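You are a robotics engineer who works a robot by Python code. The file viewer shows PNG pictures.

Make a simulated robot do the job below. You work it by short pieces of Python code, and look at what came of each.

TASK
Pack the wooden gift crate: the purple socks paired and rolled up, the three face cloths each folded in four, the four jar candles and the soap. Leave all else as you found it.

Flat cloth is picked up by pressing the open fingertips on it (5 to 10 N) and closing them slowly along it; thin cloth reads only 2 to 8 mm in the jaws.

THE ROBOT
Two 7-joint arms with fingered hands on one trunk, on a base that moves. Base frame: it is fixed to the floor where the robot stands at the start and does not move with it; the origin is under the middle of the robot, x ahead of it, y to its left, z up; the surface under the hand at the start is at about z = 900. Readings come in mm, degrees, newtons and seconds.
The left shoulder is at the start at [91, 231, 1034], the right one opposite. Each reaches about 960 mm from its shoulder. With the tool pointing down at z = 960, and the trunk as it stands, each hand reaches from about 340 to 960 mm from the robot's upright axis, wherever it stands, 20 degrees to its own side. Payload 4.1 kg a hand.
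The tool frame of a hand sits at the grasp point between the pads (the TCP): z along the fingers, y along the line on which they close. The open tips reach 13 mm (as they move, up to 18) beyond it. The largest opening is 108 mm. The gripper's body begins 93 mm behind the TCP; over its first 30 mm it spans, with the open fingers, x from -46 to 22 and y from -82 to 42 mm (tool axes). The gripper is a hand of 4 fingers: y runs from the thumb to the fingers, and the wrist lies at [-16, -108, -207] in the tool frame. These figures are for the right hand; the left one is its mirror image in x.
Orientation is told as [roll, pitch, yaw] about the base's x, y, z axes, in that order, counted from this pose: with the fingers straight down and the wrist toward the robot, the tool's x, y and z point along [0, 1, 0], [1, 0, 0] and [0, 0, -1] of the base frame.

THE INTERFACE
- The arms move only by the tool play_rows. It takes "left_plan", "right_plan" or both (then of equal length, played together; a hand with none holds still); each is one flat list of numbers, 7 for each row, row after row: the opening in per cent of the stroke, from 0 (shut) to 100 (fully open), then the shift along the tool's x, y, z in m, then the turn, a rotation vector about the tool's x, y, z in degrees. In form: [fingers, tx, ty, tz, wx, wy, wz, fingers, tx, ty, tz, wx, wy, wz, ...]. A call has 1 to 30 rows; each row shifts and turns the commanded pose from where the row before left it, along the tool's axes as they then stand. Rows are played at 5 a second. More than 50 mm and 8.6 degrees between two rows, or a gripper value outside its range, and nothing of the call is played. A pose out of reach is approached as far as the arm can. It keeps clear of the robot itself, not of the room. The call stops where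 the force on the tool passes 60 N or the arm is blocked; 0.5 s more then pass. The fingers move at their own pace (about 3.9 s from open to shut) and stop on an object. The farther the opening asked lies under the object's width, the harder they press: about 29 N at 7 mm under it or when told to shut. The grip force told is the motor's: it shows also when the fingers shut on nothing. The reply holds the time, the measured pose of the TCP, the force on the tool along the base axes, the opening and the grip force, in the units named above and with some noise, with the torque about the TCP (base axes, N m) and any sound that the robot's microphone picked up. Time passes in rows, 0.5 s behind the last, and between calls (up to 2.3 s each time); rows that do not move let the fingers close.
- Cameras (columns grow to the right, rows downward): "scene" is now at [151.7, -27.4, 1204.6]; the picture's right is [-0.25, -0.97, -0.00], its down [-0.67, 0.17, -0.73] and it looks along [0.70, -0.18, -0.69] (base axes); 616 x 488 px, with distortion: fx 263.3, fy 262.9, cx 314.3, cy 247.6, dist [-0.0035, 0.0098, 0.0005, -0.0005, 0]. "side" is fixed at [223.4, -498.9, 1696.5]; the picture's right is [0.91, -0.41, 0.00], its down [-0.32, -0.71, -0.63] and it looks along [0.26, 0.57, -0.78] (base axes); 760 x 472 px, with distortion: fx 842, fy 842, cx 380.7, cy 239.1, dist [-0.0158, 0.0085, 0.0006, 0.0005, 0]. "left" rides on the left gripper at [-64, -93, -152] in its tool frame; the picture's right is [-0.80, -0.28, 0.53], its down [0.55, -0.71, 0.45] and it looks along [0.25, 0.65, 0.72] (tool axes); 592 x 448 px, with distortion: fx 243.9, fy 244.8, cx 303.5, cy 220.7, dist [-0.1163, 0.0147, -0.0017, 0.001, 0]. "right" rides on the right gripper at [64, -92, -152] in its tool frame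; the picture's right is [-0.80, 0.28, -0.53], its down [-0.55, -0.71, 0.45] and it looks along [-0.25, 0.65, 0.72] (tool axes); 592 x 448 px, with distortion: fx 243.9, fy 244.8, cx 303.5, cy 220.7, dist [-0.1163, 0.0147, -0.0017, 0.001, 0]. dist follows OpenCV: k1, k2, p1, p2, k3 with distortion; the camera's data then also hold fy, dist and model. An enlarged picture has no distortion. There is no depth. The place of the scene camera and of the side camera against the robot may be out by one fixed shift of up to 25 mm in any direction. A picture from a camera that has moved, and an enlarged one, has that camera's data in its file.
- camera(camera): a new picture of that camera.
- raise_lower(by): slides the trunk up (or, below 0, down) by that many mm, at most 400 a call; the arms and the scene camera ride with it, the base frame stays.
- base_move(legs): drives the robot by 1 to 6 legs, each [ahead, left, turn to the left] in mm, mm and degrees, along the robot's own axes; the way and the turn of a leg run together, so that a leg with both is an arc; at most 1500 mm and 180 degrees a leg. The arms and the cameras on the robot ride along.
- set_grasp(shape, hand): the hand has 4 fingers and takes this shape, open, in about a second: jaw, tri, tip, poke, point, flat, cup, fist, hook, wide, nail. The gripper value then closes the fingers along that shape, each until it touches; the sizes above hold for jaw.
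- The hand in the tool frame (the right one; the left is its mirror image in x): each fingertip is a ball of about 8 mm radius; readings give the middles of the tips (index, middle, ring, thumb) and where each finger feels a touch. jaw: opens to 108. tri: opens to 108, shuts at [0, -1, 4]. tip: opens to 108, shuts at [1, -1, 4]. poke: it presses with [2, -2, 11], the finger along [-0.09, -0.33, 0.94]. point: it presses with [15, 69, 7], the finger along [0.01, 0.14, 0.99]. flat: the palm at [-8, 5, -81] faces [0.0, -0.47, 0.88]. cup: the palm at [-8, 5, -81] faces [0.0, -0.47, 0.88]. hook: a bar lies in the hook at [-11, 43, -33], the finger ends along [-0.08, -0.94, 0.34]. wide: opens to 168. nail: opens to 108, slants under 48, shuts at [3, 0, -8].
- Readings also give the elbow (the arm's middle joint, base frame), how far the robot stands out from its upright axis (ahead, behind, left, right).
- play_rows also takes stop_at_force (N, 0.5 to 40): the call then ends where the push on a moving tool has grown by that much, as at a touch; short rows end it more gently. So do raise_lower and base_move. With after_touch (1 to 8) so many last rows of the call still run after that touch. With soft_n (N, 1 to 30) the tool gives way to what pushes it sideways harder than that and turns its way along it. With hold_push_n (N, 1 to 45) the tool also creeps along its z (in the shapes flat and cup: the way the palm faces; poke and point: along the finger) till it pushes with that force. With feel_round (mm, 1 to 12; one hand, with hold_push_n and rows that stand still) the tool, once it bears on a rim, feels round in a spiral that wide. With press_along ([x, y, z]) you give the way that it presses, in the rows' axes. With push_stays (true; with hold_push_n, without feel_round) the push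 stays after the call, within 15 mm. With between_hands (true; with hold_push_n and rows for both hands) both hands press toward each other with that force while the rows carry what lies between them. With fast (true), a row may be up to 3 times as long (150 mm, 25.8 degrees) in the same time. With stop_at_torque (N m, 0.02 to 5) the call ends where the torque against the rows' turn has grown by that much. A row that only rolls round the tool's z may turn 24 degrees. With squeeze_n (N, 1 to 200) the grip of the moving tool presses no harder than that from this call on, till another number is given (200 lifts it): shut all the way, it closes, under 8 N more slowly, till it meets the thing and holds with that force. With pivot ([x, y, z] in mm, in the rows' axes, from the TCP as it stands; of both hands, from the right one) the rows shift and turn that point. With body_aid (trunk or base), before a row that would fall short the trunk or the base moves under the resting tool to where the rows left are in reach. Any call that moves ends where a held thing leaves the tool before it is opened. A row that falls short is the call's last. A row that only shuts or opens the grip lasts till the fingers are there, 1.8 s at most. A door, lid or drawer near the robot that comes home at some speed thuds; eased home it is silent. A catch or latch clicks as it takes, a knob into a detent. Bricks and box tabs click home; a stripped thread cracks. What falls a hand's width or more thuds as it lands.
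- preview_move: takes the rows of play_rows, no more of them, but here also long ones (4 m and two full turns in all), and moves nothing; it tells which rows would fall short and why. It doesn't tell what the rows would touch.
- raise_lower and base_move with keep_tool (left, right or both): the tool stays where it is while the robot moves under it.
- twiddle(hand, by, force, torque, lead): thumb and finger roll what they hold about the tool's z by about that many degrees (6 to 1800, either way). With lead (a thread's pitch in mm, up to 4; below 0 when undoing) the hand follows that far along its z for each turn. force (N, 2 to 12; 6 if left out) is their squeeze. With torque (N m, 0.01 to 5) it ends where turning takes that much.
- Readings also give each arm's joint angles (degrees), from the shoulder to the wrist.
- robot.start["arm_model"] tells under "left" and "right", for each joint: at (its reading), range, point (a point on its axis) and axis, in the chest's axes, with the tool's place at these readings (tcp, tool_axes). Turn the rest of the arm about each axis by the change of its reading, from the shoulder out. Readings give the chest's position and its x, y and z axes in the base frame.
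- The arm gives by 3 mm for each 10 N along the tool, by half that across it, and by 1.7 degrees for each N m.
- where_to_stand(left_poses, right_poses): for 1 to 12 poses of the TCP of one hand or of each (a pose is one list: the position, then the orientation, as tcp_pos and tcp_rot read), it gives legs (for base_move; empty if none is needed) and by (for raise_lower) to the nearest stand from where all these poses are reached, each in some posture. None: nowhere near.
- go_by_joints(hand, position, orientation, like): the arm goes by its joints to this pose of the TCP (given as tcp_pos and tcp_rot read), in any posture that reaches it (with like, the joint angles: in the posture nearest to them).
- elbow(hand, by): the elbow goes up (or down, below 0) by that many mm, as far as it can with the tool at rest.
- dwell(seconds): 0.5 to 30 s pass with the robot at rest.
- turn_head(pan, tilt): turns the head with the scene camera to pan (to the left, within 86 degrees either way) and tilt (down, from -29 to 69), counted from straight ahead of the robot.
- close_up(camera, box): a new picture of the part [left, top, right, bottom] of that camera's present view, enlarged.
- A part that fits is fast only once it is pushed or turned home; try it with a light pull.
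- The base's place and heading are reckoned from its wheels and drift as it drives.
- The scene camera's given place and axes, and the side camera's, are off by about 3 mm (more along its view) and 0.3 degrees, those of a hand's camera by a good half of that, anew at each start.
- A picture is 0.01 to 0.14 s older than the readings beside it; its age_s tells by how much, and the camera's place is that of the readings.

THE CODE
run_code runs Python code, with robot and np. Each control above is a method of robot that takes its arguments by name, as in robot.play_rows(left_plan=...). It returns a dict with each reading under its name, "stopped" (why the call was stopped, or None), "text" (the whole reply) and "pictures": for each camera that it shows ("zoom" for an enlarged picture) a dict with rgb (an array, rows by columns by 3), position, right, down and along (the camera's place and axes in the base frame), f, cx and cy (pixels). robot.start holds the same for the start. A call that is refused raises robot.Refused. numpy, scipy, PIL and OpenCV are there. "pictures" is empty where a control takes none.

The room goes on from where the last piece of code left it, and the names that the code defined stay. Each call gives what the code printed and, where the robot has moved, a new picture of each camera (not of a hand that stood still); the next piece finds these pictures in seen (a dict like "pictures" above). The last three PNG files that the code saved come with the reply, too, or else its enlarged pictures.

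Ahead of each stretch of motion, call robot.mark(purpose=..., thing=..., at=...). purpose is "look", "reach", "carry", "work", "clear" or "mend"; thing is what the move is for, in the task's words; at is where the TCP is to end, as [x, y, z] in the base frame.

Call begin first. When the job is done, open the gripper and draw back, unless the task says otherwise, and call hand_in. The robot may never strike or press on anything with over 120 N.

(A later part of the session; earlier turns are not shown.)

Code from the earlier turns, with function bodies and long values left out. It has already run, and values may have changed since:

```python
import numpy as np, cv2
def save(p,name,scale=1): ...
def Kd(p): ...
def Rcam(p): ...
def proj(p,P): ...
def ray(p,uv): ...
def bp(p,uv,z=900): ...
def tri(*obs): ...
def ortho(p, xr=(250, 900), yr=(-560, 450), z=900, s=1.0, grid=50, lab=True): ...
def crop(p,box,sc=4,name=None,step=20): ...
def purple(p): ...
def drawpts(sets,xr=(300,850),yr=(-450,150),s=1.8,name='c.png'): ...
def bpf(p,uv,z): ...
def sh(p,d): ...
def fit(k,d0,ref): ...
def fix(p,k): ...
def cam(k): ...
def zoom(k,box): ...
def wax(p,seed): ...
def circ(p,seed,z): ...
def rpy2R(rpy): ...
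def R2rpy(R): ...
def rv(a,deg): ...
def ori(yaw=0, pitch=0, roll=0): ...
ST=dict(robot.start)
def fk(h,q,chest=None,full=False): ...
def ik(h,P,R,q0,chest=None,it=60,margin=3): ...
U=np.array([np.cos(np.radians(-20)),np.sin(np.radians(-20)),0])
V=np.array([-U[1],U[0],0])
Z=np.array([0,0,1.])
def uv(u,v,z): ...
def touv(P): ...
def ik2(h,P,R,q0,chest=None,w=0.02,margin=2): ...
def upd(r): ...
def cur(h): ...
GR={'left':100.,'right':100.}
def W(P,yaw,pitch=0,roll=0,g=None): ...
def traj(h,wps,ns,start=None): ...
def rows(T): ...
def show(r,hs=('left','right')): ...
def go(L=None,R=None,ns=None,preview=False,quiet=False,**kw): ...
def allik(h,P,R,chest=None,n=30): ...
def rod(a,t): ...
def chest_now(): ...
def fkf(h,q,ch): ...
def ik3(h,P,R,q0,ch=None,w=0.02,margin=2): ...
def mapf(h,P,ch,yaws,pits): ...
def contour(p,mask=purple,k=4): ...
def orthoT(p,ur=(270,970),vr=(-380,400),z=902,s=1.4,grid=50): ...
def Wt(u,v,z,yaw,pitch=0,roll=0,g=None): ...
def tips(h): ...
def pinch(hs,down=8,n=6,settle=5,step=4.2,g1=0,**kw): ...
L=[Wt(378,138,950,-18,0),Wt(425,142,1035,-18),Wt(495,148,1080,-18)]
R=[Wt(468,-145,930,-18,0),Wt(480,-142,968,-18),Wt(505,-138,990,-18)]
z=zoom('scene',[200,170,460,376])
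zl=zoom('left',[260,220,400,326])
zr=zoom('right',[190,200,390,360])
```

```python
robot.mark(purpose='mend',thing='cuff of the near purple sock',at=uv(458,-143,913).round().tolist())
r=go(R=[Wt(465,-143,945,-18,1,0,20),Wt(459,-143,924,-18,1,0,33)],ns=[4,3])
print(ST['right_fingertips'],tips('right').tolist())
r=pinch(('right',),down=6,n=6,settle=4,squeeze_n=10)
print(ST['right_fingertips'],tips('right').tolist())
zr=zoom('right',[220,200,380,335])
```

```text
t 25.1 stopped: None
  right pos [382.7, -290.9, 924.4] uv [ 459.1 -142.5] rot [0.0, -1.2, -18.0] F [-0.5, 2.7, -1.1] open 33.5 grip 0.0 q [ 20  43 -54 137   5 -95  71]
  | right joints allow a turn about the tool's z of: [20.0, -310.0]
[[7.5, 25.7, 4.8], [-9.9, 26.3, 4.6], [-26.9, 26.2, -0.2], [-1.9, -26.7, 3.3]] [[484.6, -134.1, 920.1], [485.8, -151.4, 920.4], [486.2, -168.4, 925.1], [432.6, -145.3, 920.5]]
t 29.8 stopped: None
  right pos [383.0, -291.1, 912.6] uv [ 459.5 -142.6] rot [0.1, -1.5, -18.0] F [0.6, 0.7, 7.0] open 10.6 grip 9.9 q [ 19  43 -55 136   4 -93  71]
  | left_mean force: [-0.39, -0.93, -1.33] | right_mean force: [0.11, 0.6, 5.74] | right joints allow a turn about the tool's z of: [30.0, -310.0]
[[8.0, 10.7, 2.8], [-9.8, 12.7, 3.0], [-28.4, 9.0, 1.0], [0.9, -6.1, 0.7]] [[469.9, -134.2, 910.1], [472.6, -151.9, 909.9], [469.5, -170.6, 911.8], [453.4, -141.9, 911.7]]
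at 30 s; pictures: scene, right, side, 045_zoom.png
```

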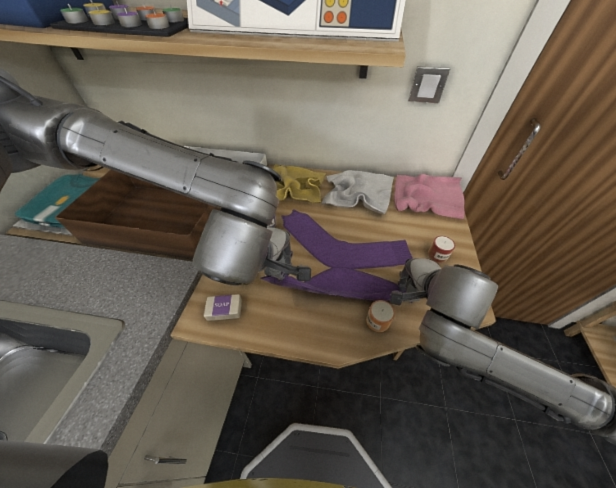

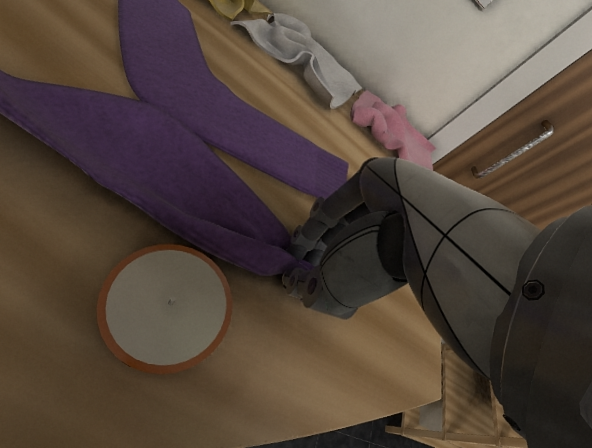

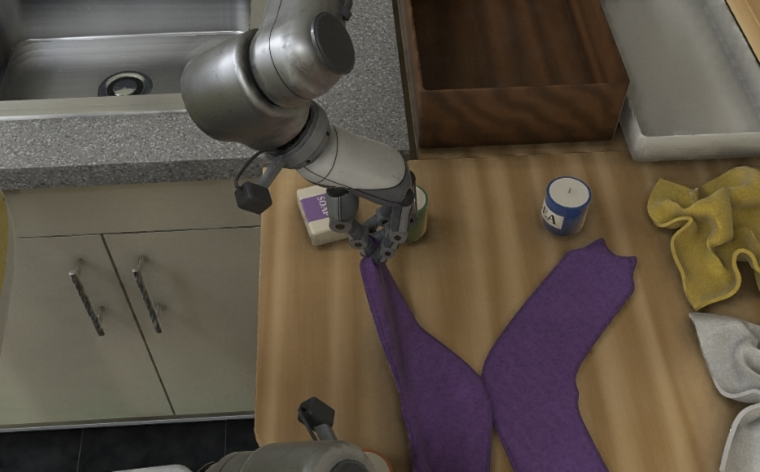

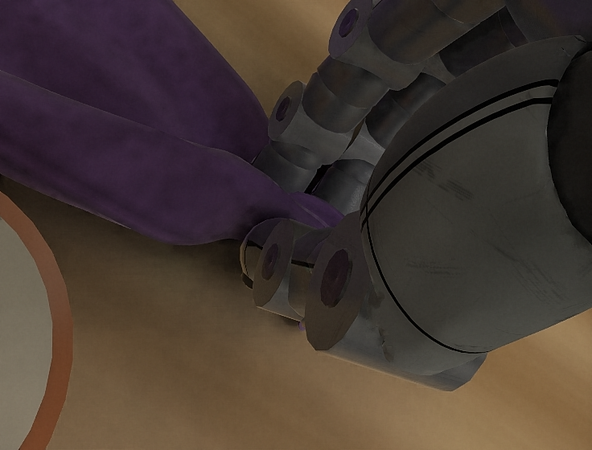

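```python
robot.mark(purpose='work',thing='pair the purple socks: turn the near sock over onto the far one',at=uv(662,160,922).round().tolist())
L=[Wt(425,141,1035,-18),Wt(495,146,1078,-18)]
R=[Wt(470,-142,950,-18,0),Wt(505,-137,995,-18)]
r=go(L=L,R=R,ns=[4,5])
z=zoom('scene',[200,170,460,376])
```

```text
t 32.1 stopped: None
  left pos [515.4, -31.8, 1077.5] uv [495.2 146.4] rot [0.2, 0.0, -18.0] F [-1.0, 0.5, 0.1] open 0.0 grip 29.1 q [  87   58  -79  124 -122   79  -91]
  right pos [427.7, -301.9, 991.8] uv [ 505.2 -137.4] rot [-0.1, 0.4, -18.1] F [-1.6, 1.3, -1.7] open 10.4 grip 9.6 q [  31   42  -47  137   20 -102   69]
  | left joints allow a turn about the tool's z of: [50.0, -300.0] | right joints allow a turn about the tool's z of: [20.0, -270.0]
at 33 s; pictures: scene, right, left, side, 048_zoom.png
```

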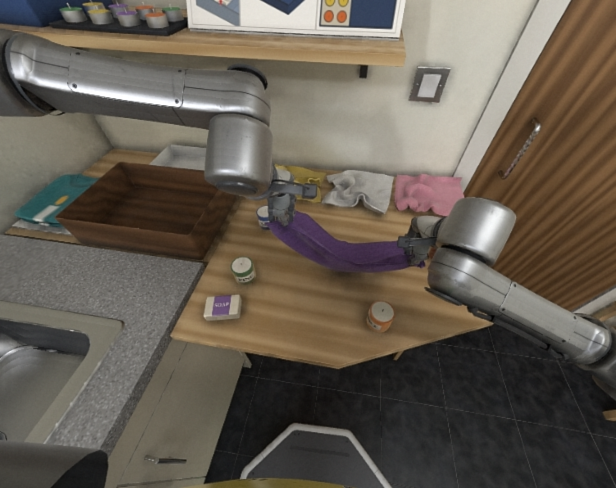

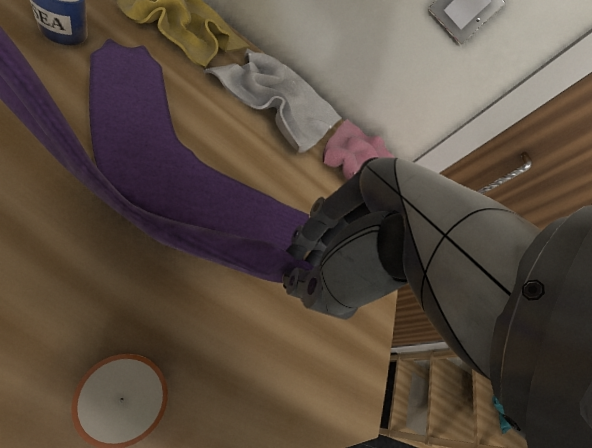

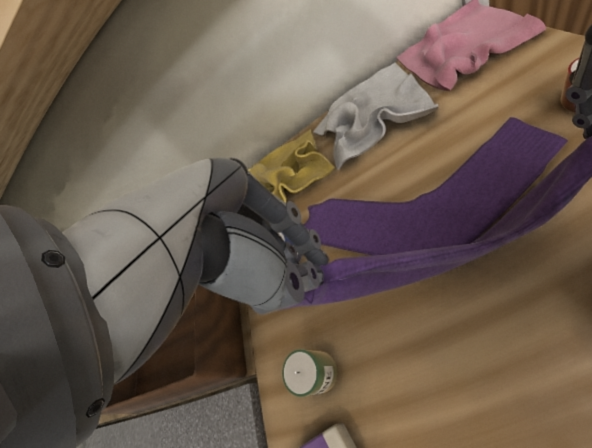

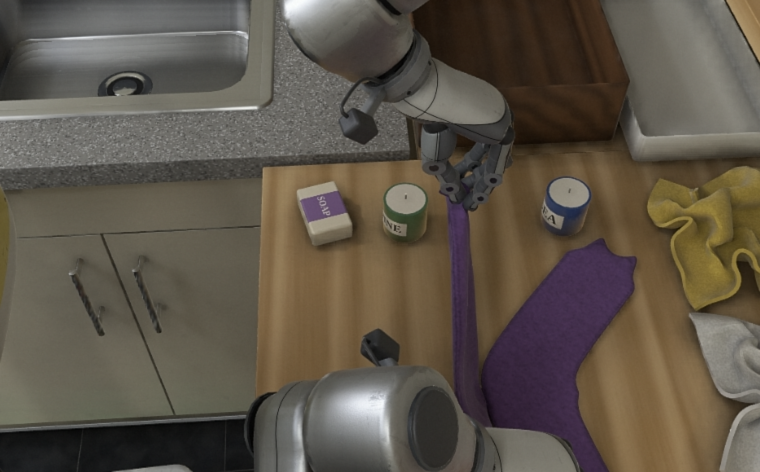

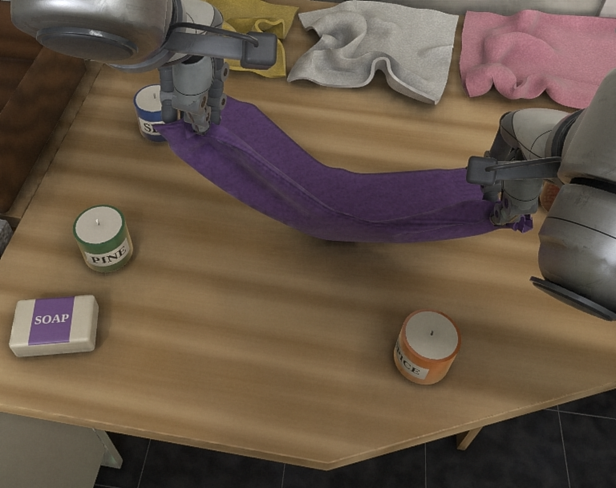

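```python
def vplane(p,u0,vr=(-250,280),zr=(880,1130),s=2,grid=50):
    q=dict(p); M=np.array([Z,V,-U])
    q['position']=M@np.array(p['position'],float)
    for k in('right','down','along'): q[k]=M@np.array(p[k],float)
    return ortho(q,zr,vr,-u0,s,grid)
z=zoom('scene',[255,195,445,300]); save(z,'o1.png',2)
save(vplane(z,500),'o2.png')
zr=zoom('right',[0,30,330,300]); save(zr,'o3.png',2)
```

```text
at 33 s; pictures: o1.png, o2.png, o3.png
```

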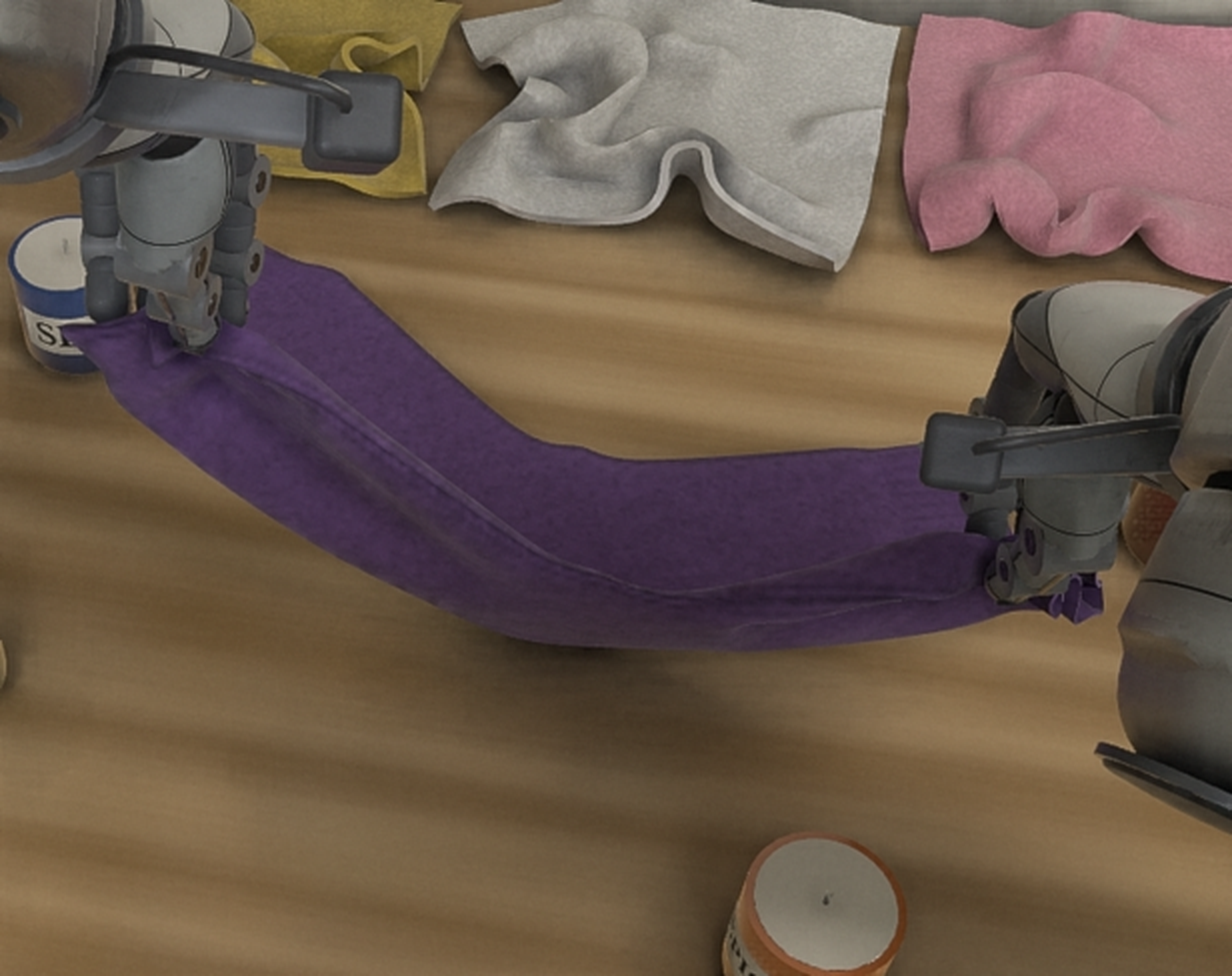

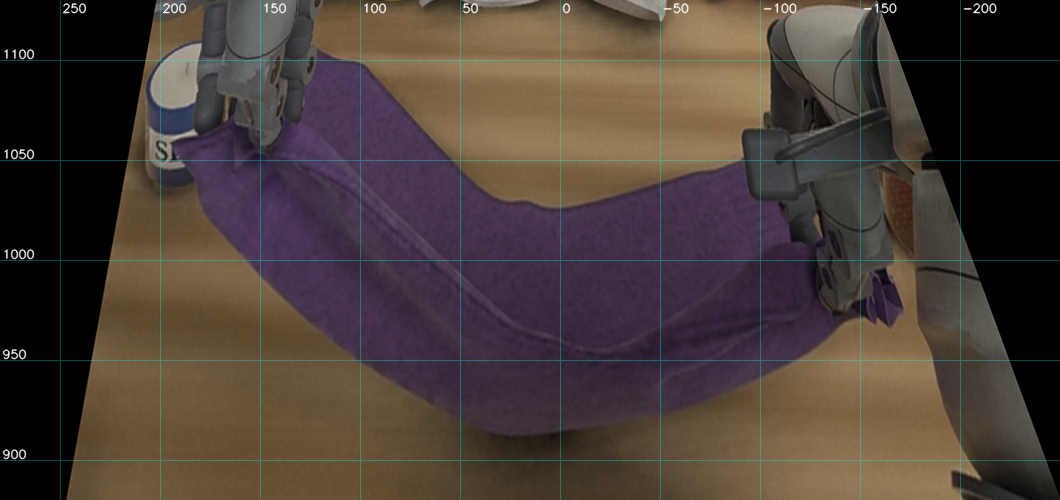

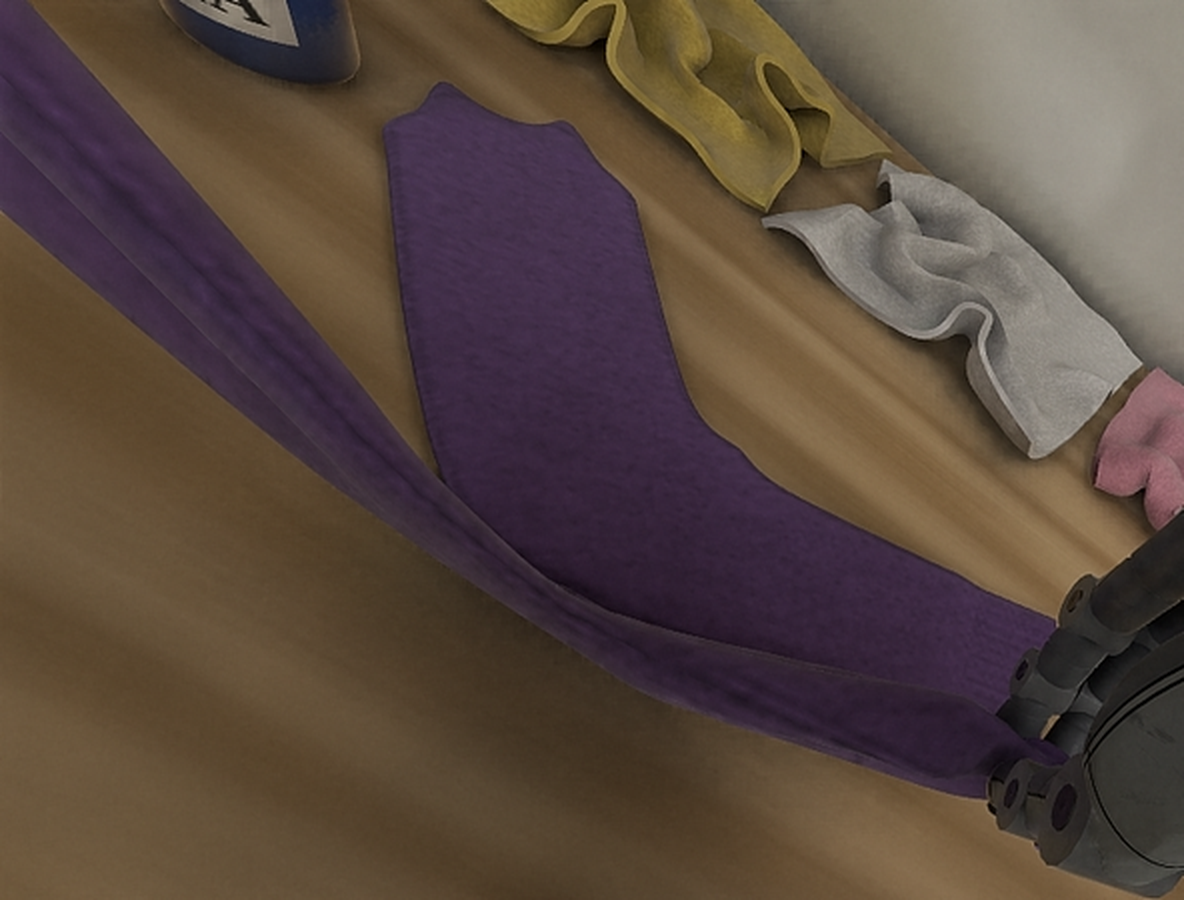

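```python
L=[Wt(545,151,1073,-18,-3),Wt(612,156,1040,-18,-8),Wt(660,160,975,-18,-14),Wt(677,161,924,-18,-18)]
R=[Wt(535,-134,988,-18,-10),Wt(562,-131,970,-18,-24),Wt(582,-128,946,-18,-37),Wt(592,-127,927,-18,-45)]
go(L=L,R=R,ns=[4,4,4,4],preview=True)
```

```text
left max step 22.0 max turn 1.6
right max step 10.0 max turn 3.7
every row is in reach
left fingertips at the last pose, as now bent (base frame): [[694.0, -93.0, 918.0], [699.0, -73.0, 918.0], [701.0, -56.0, 923.0], [688.0, -83.0, 924.0]]
right fingertips at the last pose, as now bent (base frame): [[521.0, -316.0, 917.0], [516.0, -332.0, 916.0], [510.0, -349.0, 921.0], [508.0, -319.0, 931.0]]
at 33 s; pictures: scene, side
```

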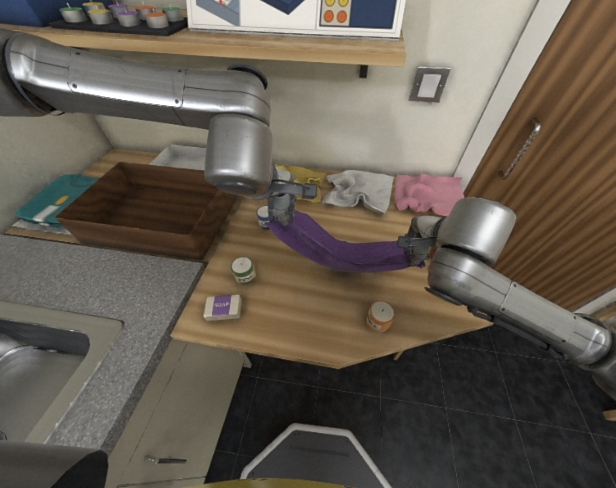

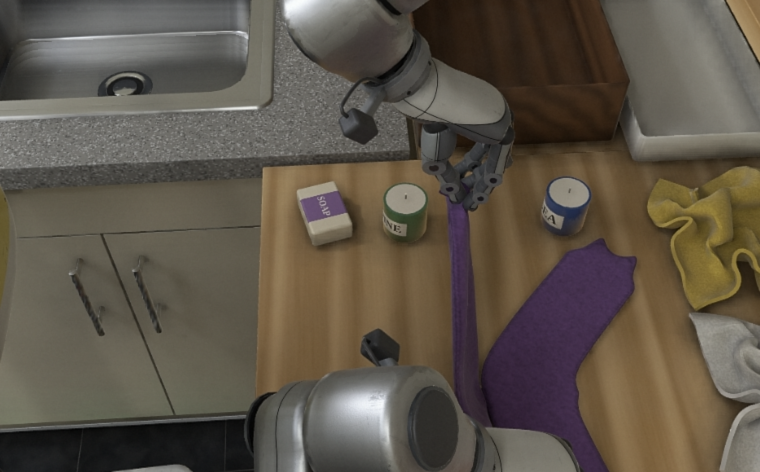

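```python
r=go(L=L,R=R,ns=[4,4,4,4])
z=zoom('scene',[245,185,445,320]); save(orthoT(z,ur=(450,760),vr=(-250,280),s=2.2,z=905),'o1.png')
zr=zoom('right',[100,130,420,372]); save(zr,'o2.png',1.6)
zl=zoom('left',[230,160,500,365]); save(zl,'o3.png',1.6)
```

```text
t 36.3 stopped: None
  left pos [690.5, -81.6, 924.0] uv [676.8 159.5] rot [-0.1, 18.0, -18.2] F [0.7, -0.9, 1.3] open 0.0 grip 29.0 q [  75   38  -81   64 -105   61 -136]
  right pos [513.5, -322.0, 926.7] uv [ 592.7 -127. ] rot [0.0, 45.1, -17.8] F [-1.7, 2.3, -1.0] open 10.1 grip 10.3 q [  54   35  -51   86   69 -101   54]
  | left joints allow a turn about the tool's z of: [20.0, -80.0] | right joints allow a turn about the tool's z of: [90.0, -90.0]
at 36 s; pictures: scene, right, left, side, o1.png, o2.png, o3.png
```

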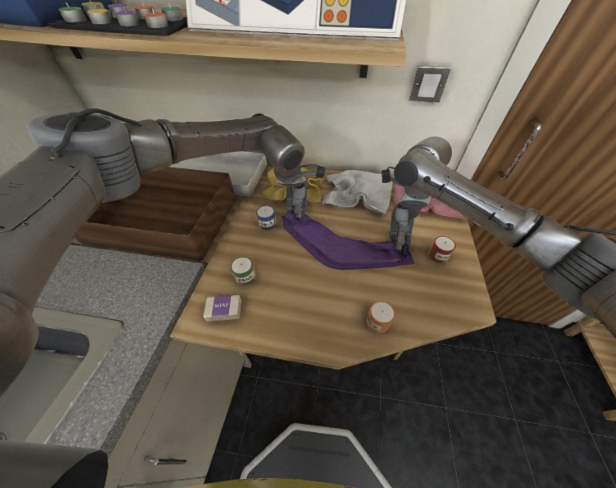

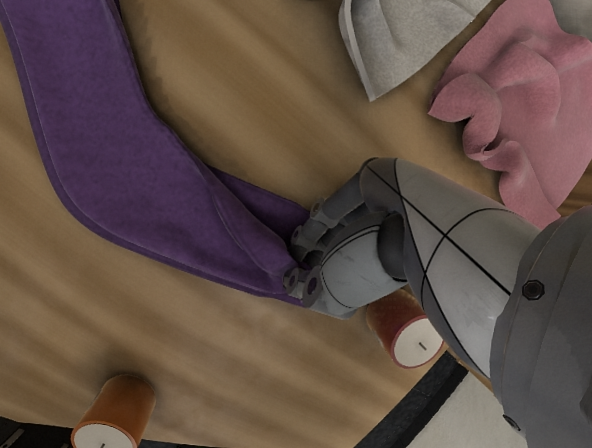

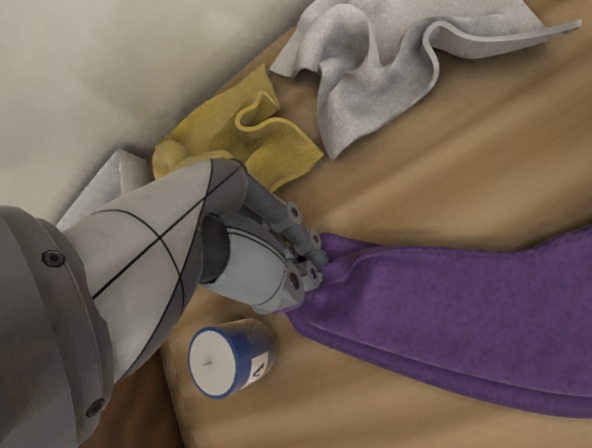

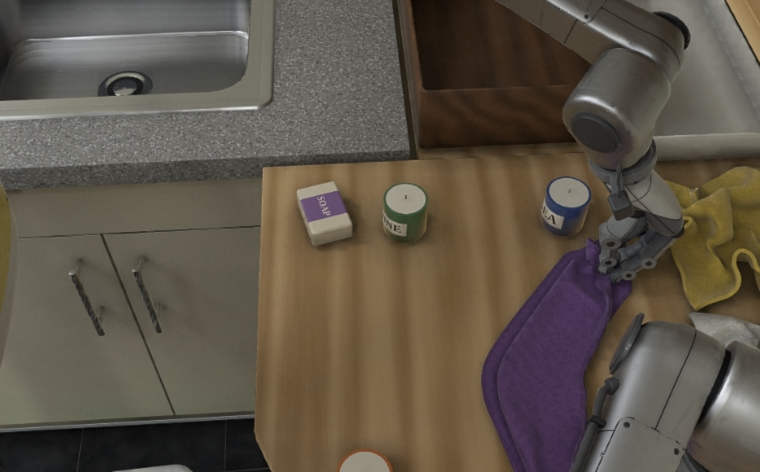

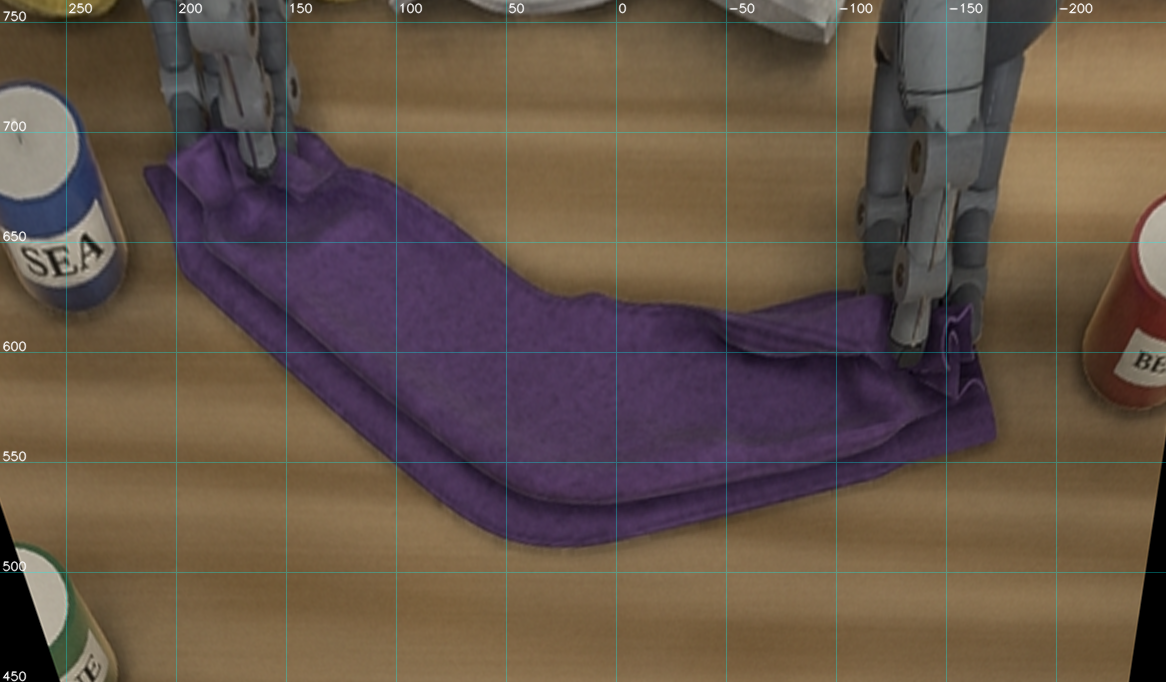

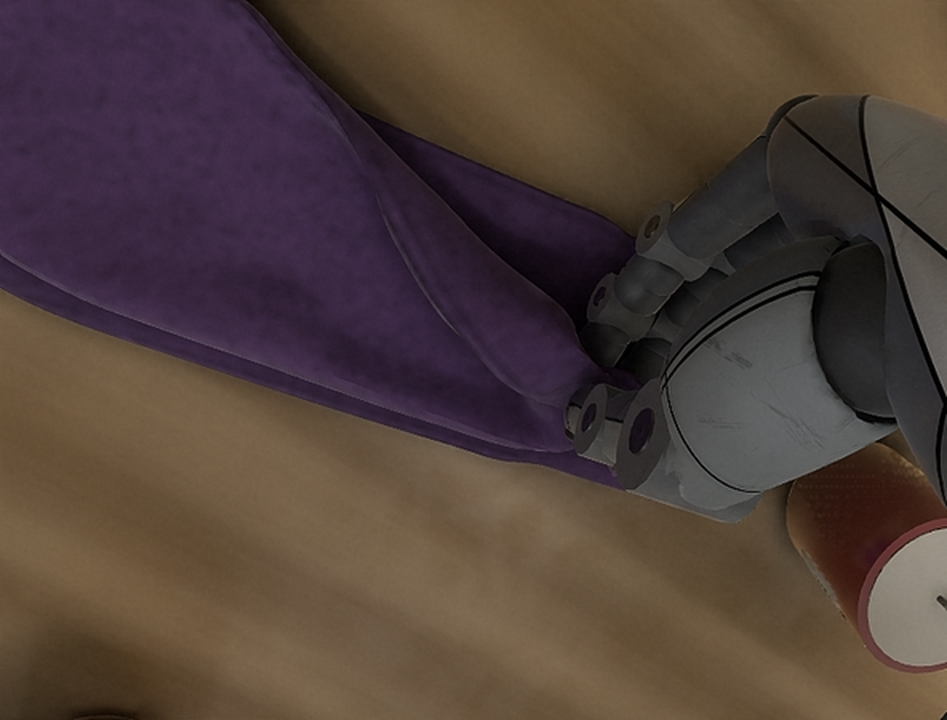

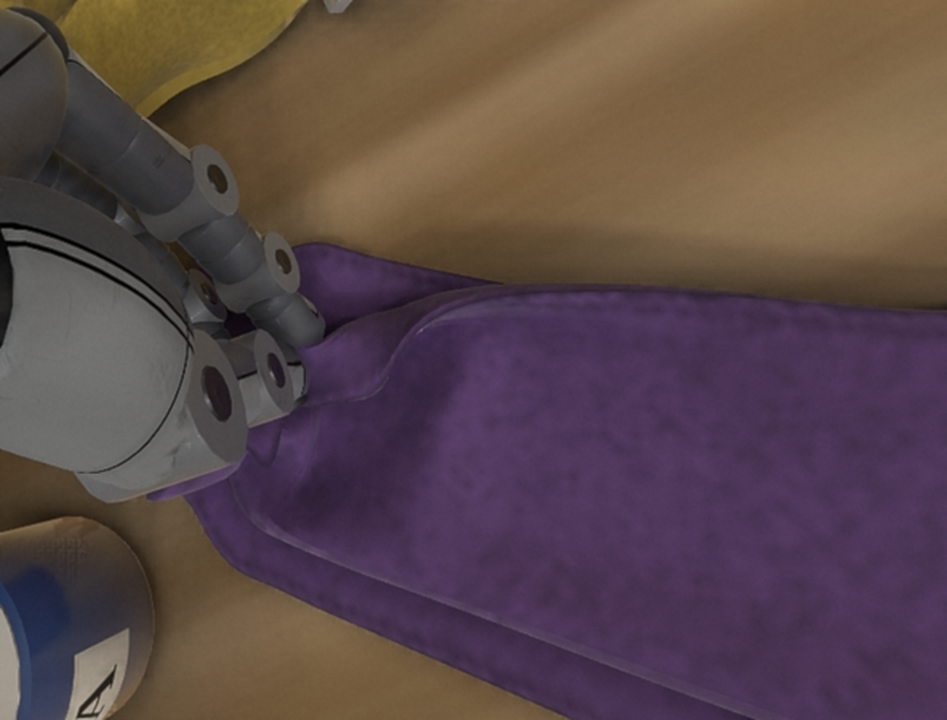

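```python
r=go(L=[Wt(668,166,922,-18,-18)],R=[Wt(587,-124,927,-18,-45)],ns=[3],quiet=True)
robot.mark(purpose='clear',thing='purple socks',at=uv(690,166,975).round().tolist())
L=[Wt(668,166,925,-18,-18,0,14),Wt(674,166,936,-18,-18,0,28),Wt(685,166,975,-18,-10,0,32)]
R=[Wt(588,-124,931,-18,-45,0,16),Wt(598,-124,942,-18,-42,0,30),Wt(612,-126,980,-12,-30,0,34)]
r=go(L=L,R=R,ns=[3,3,4])
z=zoom('scene',[245,185,445,320]); save(orthoT(z,ur=(450,760),vr=(-250,280),s=2.2,z=907),'o1.png')
```

```text
t 40.3 stopped: None
  left pos [700.3, -78.7, 975.2] uv [685.  165.6] rot [0.0, 10.1, -17.7] F [0.1, 1.4, -0.1] open 32.6 grip 0.0 q [  79   44  -81   74 -110   60 -128]
  right pos [532.2, -328.0, 979.7] uv [ 612.3 -126.2] rot [0.0, 30.1, -11.8] F [-0.6, 1.9, -1.5] open 34.4 grip 0.1 q [ 55  40 -49  99  62 -98  54]
  | left joints allow a turn about the tool's z of: [20.0, -100.0] | right joints allow a turn about the tool's z of: [120.0, -110.0]
at 40 s; pictures: scene, right, left, side, o1.png
```

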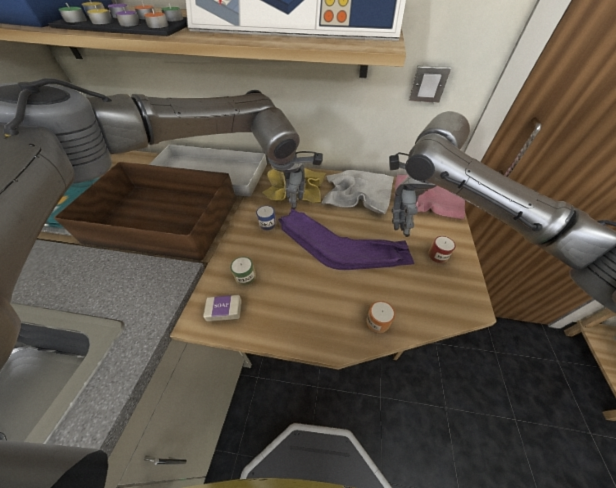

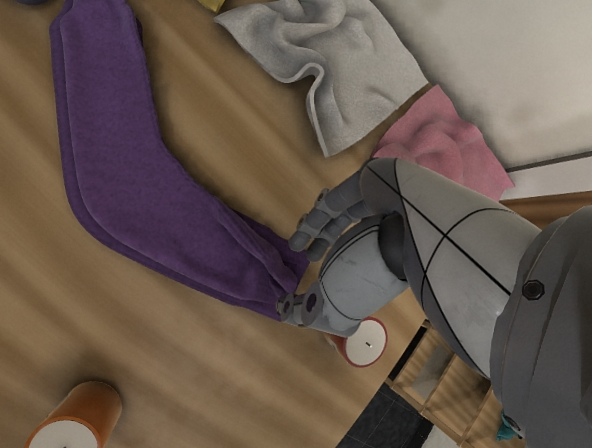

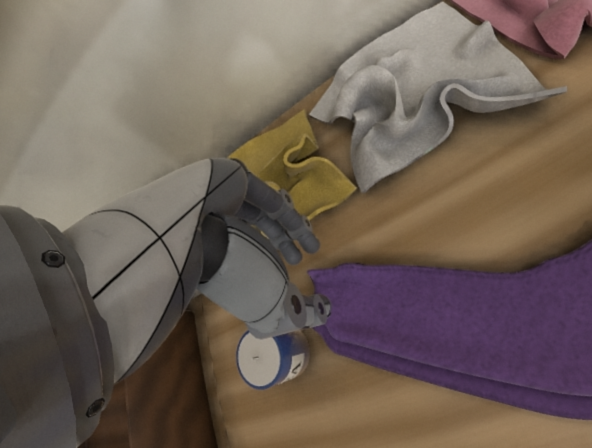

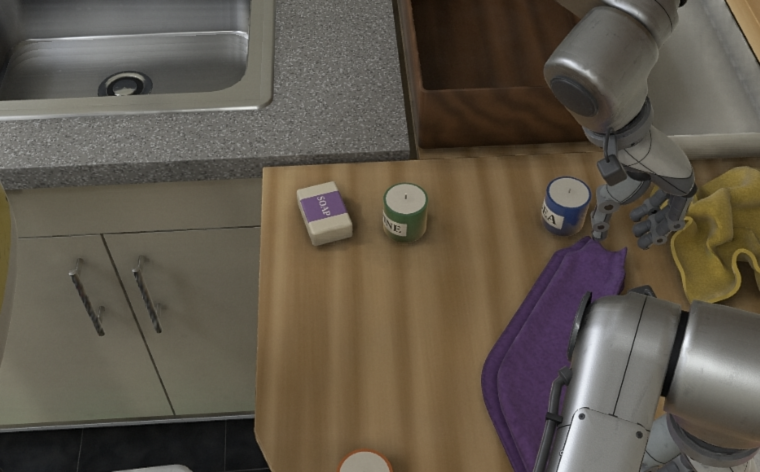

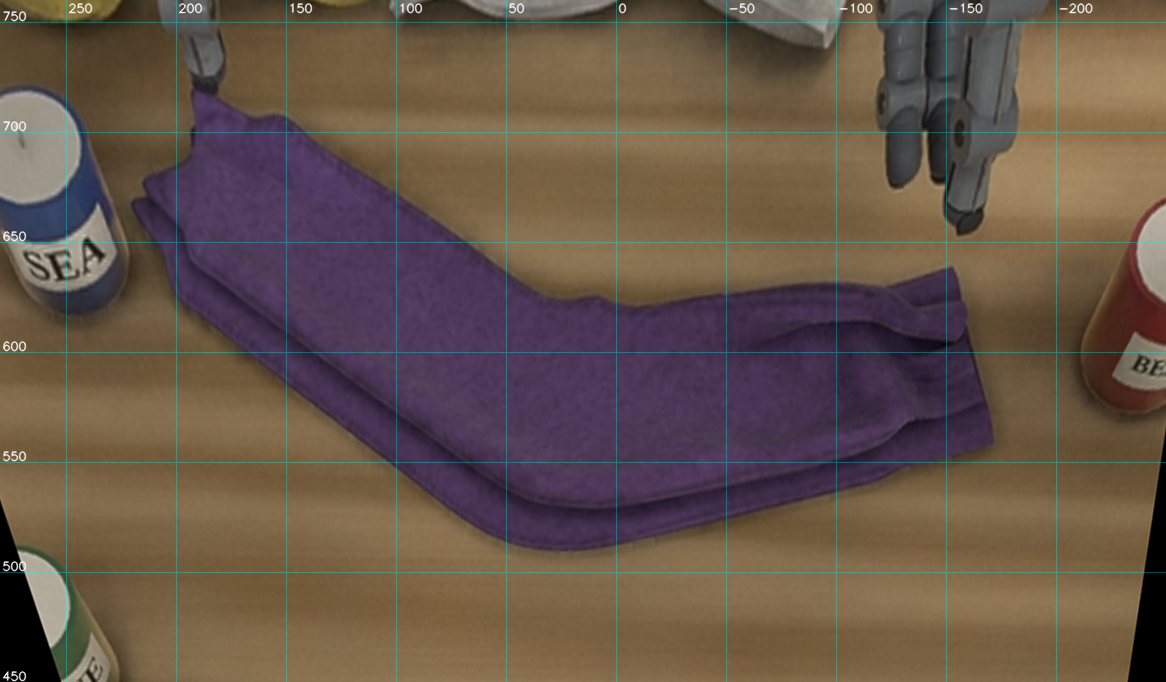

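```python
z1=zoom('scene',[355,220,430,280]); save(z1,'o1.png',1.5)
z2=zoom('side',[520,210,660,300]); save(z2,'o2.png',1.3)
z3=zoom('right',[170,170,350,340]); save(z3,'o3.png',1.5)
```

```text
at 40 s; pictures: o1.png, o2.png, o3.png
```

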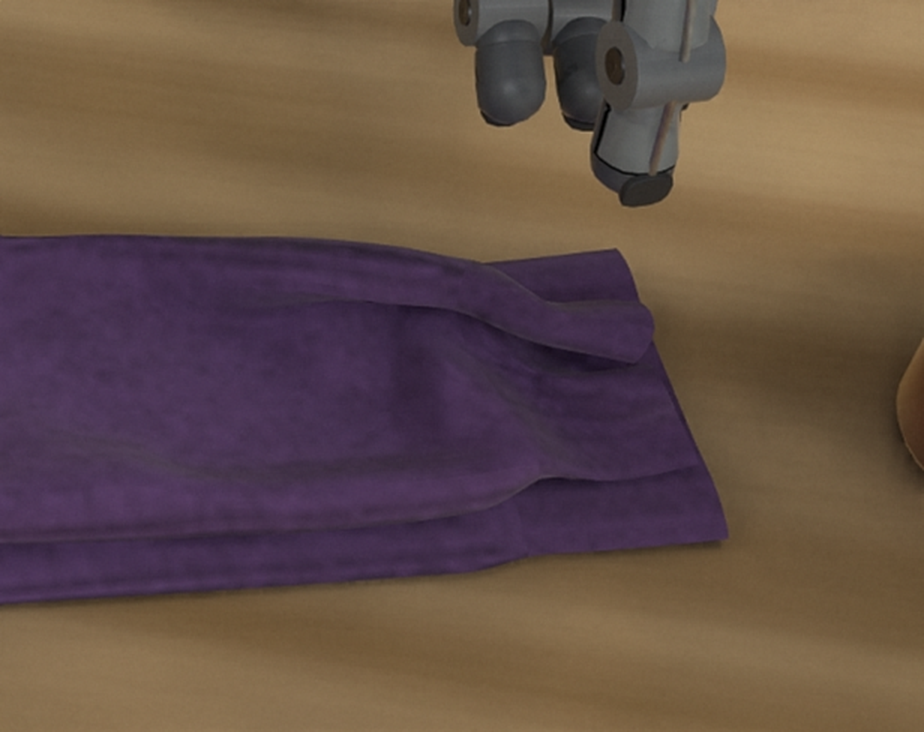

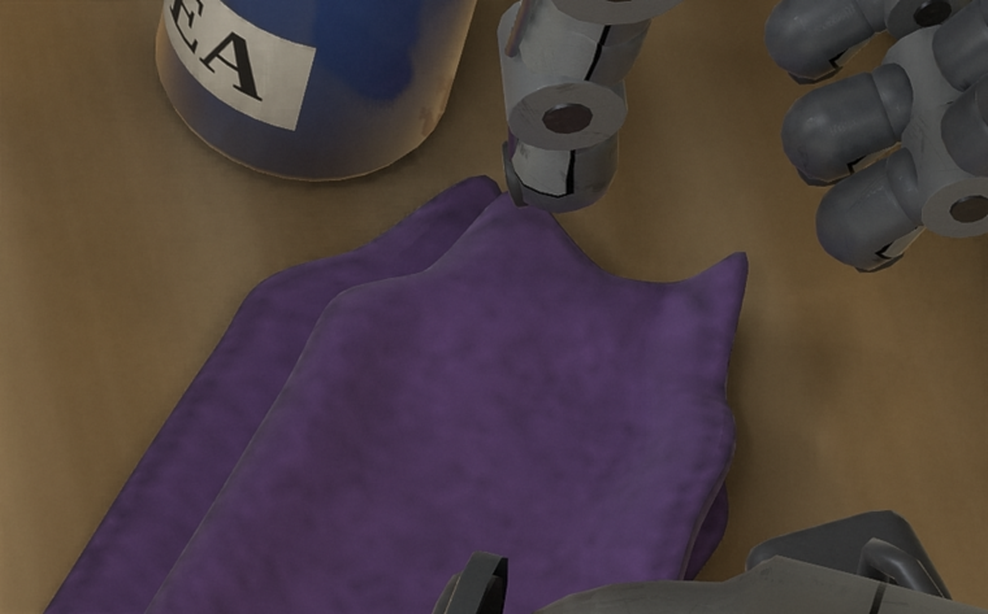

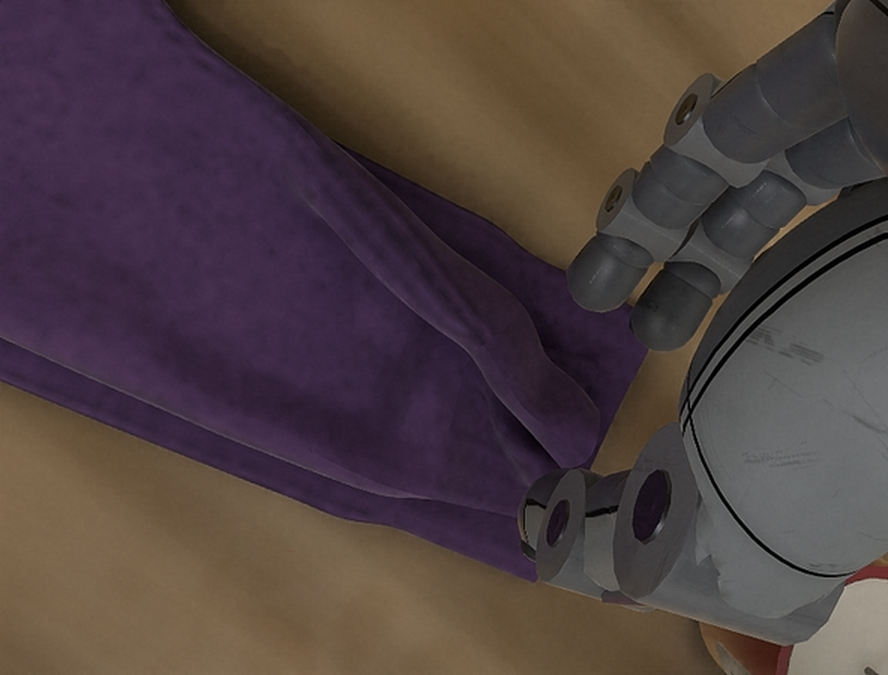

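```python
E1=np.array([-0.166,0.986]); O1=np.array([594.,-162.5])
def Ws(s,z,pitch,g=None,lat=0,yaw=80):
    p=O1+E1*s+np.array([E1[1],-E1[0]])*lat; return Wt(p[0],p[1],z,yaw,pitch,0,g)
R=[Ws(30,975,-8,34,yaw=45),Ws(24,928,5,34)]
L=[Wt(620,250,1030,-45,-3,0,34),Wt(560,320,1040,-65,0,0,34)]
go(L=L,R=R,ns=[9,7],preview=True)
go(L=[Wt(560,320,1040,-65,0,0,34)]*6,R=[Ws(24,928,5,34),Ws(37,913,5),Ws(42,932,-5),Ws(65,952,-25),Ws(95,950,-45),Ws(122,937,-60)],ns=[14,2,3,3,3,3],preview=True)
```

```text
left max step 17.7 max turn 4.2
right max step 9.8 max turn 9.0
left hand would fall short: row 11, 12, 13, 14, 15, 16 (row 11: joint 7 at its end (1 is at the shoulder); short by 7.0 mm and 2.0 degrees; another posture of the arm reaches the last pose; with body_aid the robot looks for a place from which the rows are in reach)
left fingertips at the last pose, as now bent (base frame): [[638.0, 84.0, 1036.0], [655.0, 92.0, 1036.0], [671.0, 98.0, 1040.0], [627.0, 133.0, 1037.0]]
right fingertips at the last pose, as now bent (base frame): [[503.0, -306.0, 927.0], [520.0, -308.0, 927.0], [537.0, -311.0, 931.0], [504.0, -358.0, 923.0]]
left max step 22.2 max turn 5.1
right max step 12.4 max turn 10.5
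left hand would fall short: row 9, 10, 11, 12, 13, 14, 15, 16, 17, 18, 19, 20, 21, 22, 23, 24, 25, 26, 27, 28 (row 9: joint 7 at its end (1 is at the shoulder); short by 4.0 mm and 1.0 degrees; another posture of the arm reaches the last pose; with body_aid the robot looks for a place from which the rows are in reach)
left fingertips at the last pose, as now bent (base frame): [[638.0, 84.0, 1036.0], [655.0, 92.0, 1036.0], [671.0, 98.0, 1040.0], [627.0, 133.0, 1037.0]]
right fingertips at the last pose, as now bent (base frame): [[518.0, -226.0, 913.0], [535.0, -229.0, 913.0], [553.0, -228.0, 915.0], [524.0, -252.0, 958.0]]
at 40 s; pictures: scene, side
```

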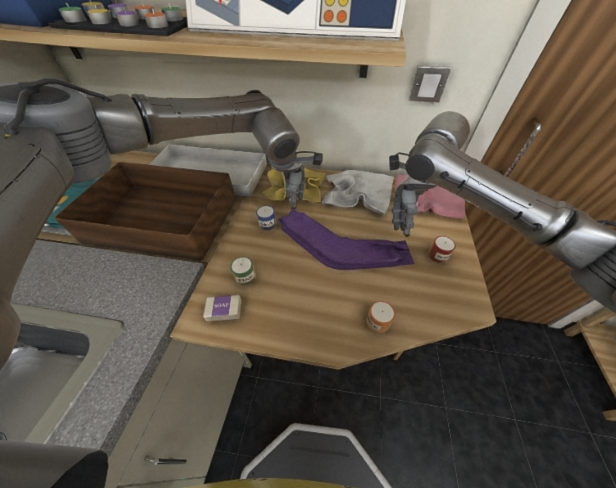

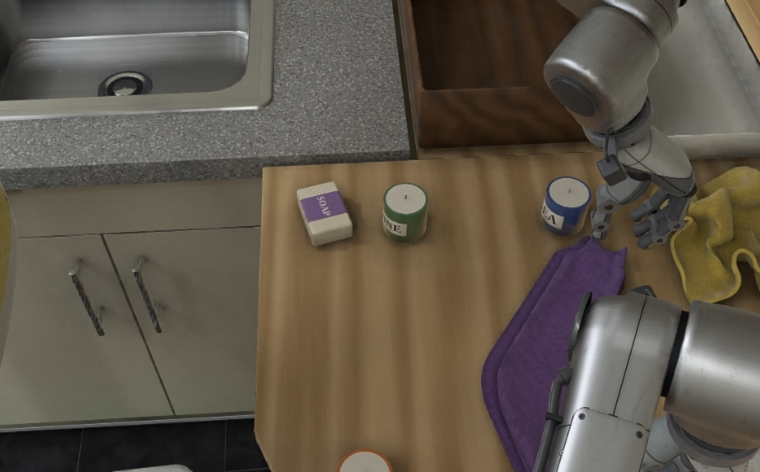

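```python
robot.mark(purpose='reach',thing='cuff end of the paired purple socks',at=Ws(24,913,5)[:3].round().tolist())
R=[Ws(32,975,-8,34,yaw=45),Ws(24,927,5,34)]
L=[Wt(610,235,1020,-30,0,0,34),Wt(520,300,1020,-38,8,0,34)]
r=go(L=L,R=R,ns=[10,7])
print(tips('right').tolist())
zr=zoom('right',[200,180,400,350])
```

```text
t 44.7 stopped: None
  left pos [591.7, 104.8, 1020.3] uv [520.2 300.9] rot [-0.1, -7.9, -38.2] F [0.5, -2.4, -0.6] open 35.5 grip 0.0 q [  68   84  -79  119 -126   36 -130]
  right pos [506.9, -331.9, 927.2] uv [ 589.8 -138.5] rot [0.0, -4.8, 79.8] F [-0.9, 1.6, 0.6] open 34.4 grip 0.1 q [ 44  48 -42  95  98 -72 -56]
  | left joints allow a turn about the tool's z of: [10.0, -330.0] | right joints allow a turn about the tool's z of: [140.0, -140.0]
[[577.9, -115.5, 925.4], [594.7, -110.9, 925.7], [612.3, -108.2, 929.5], [596.5, -163.7, 921.4]]
at 45 s; pictures: scene, right, left, side, 070_zoom.png
```

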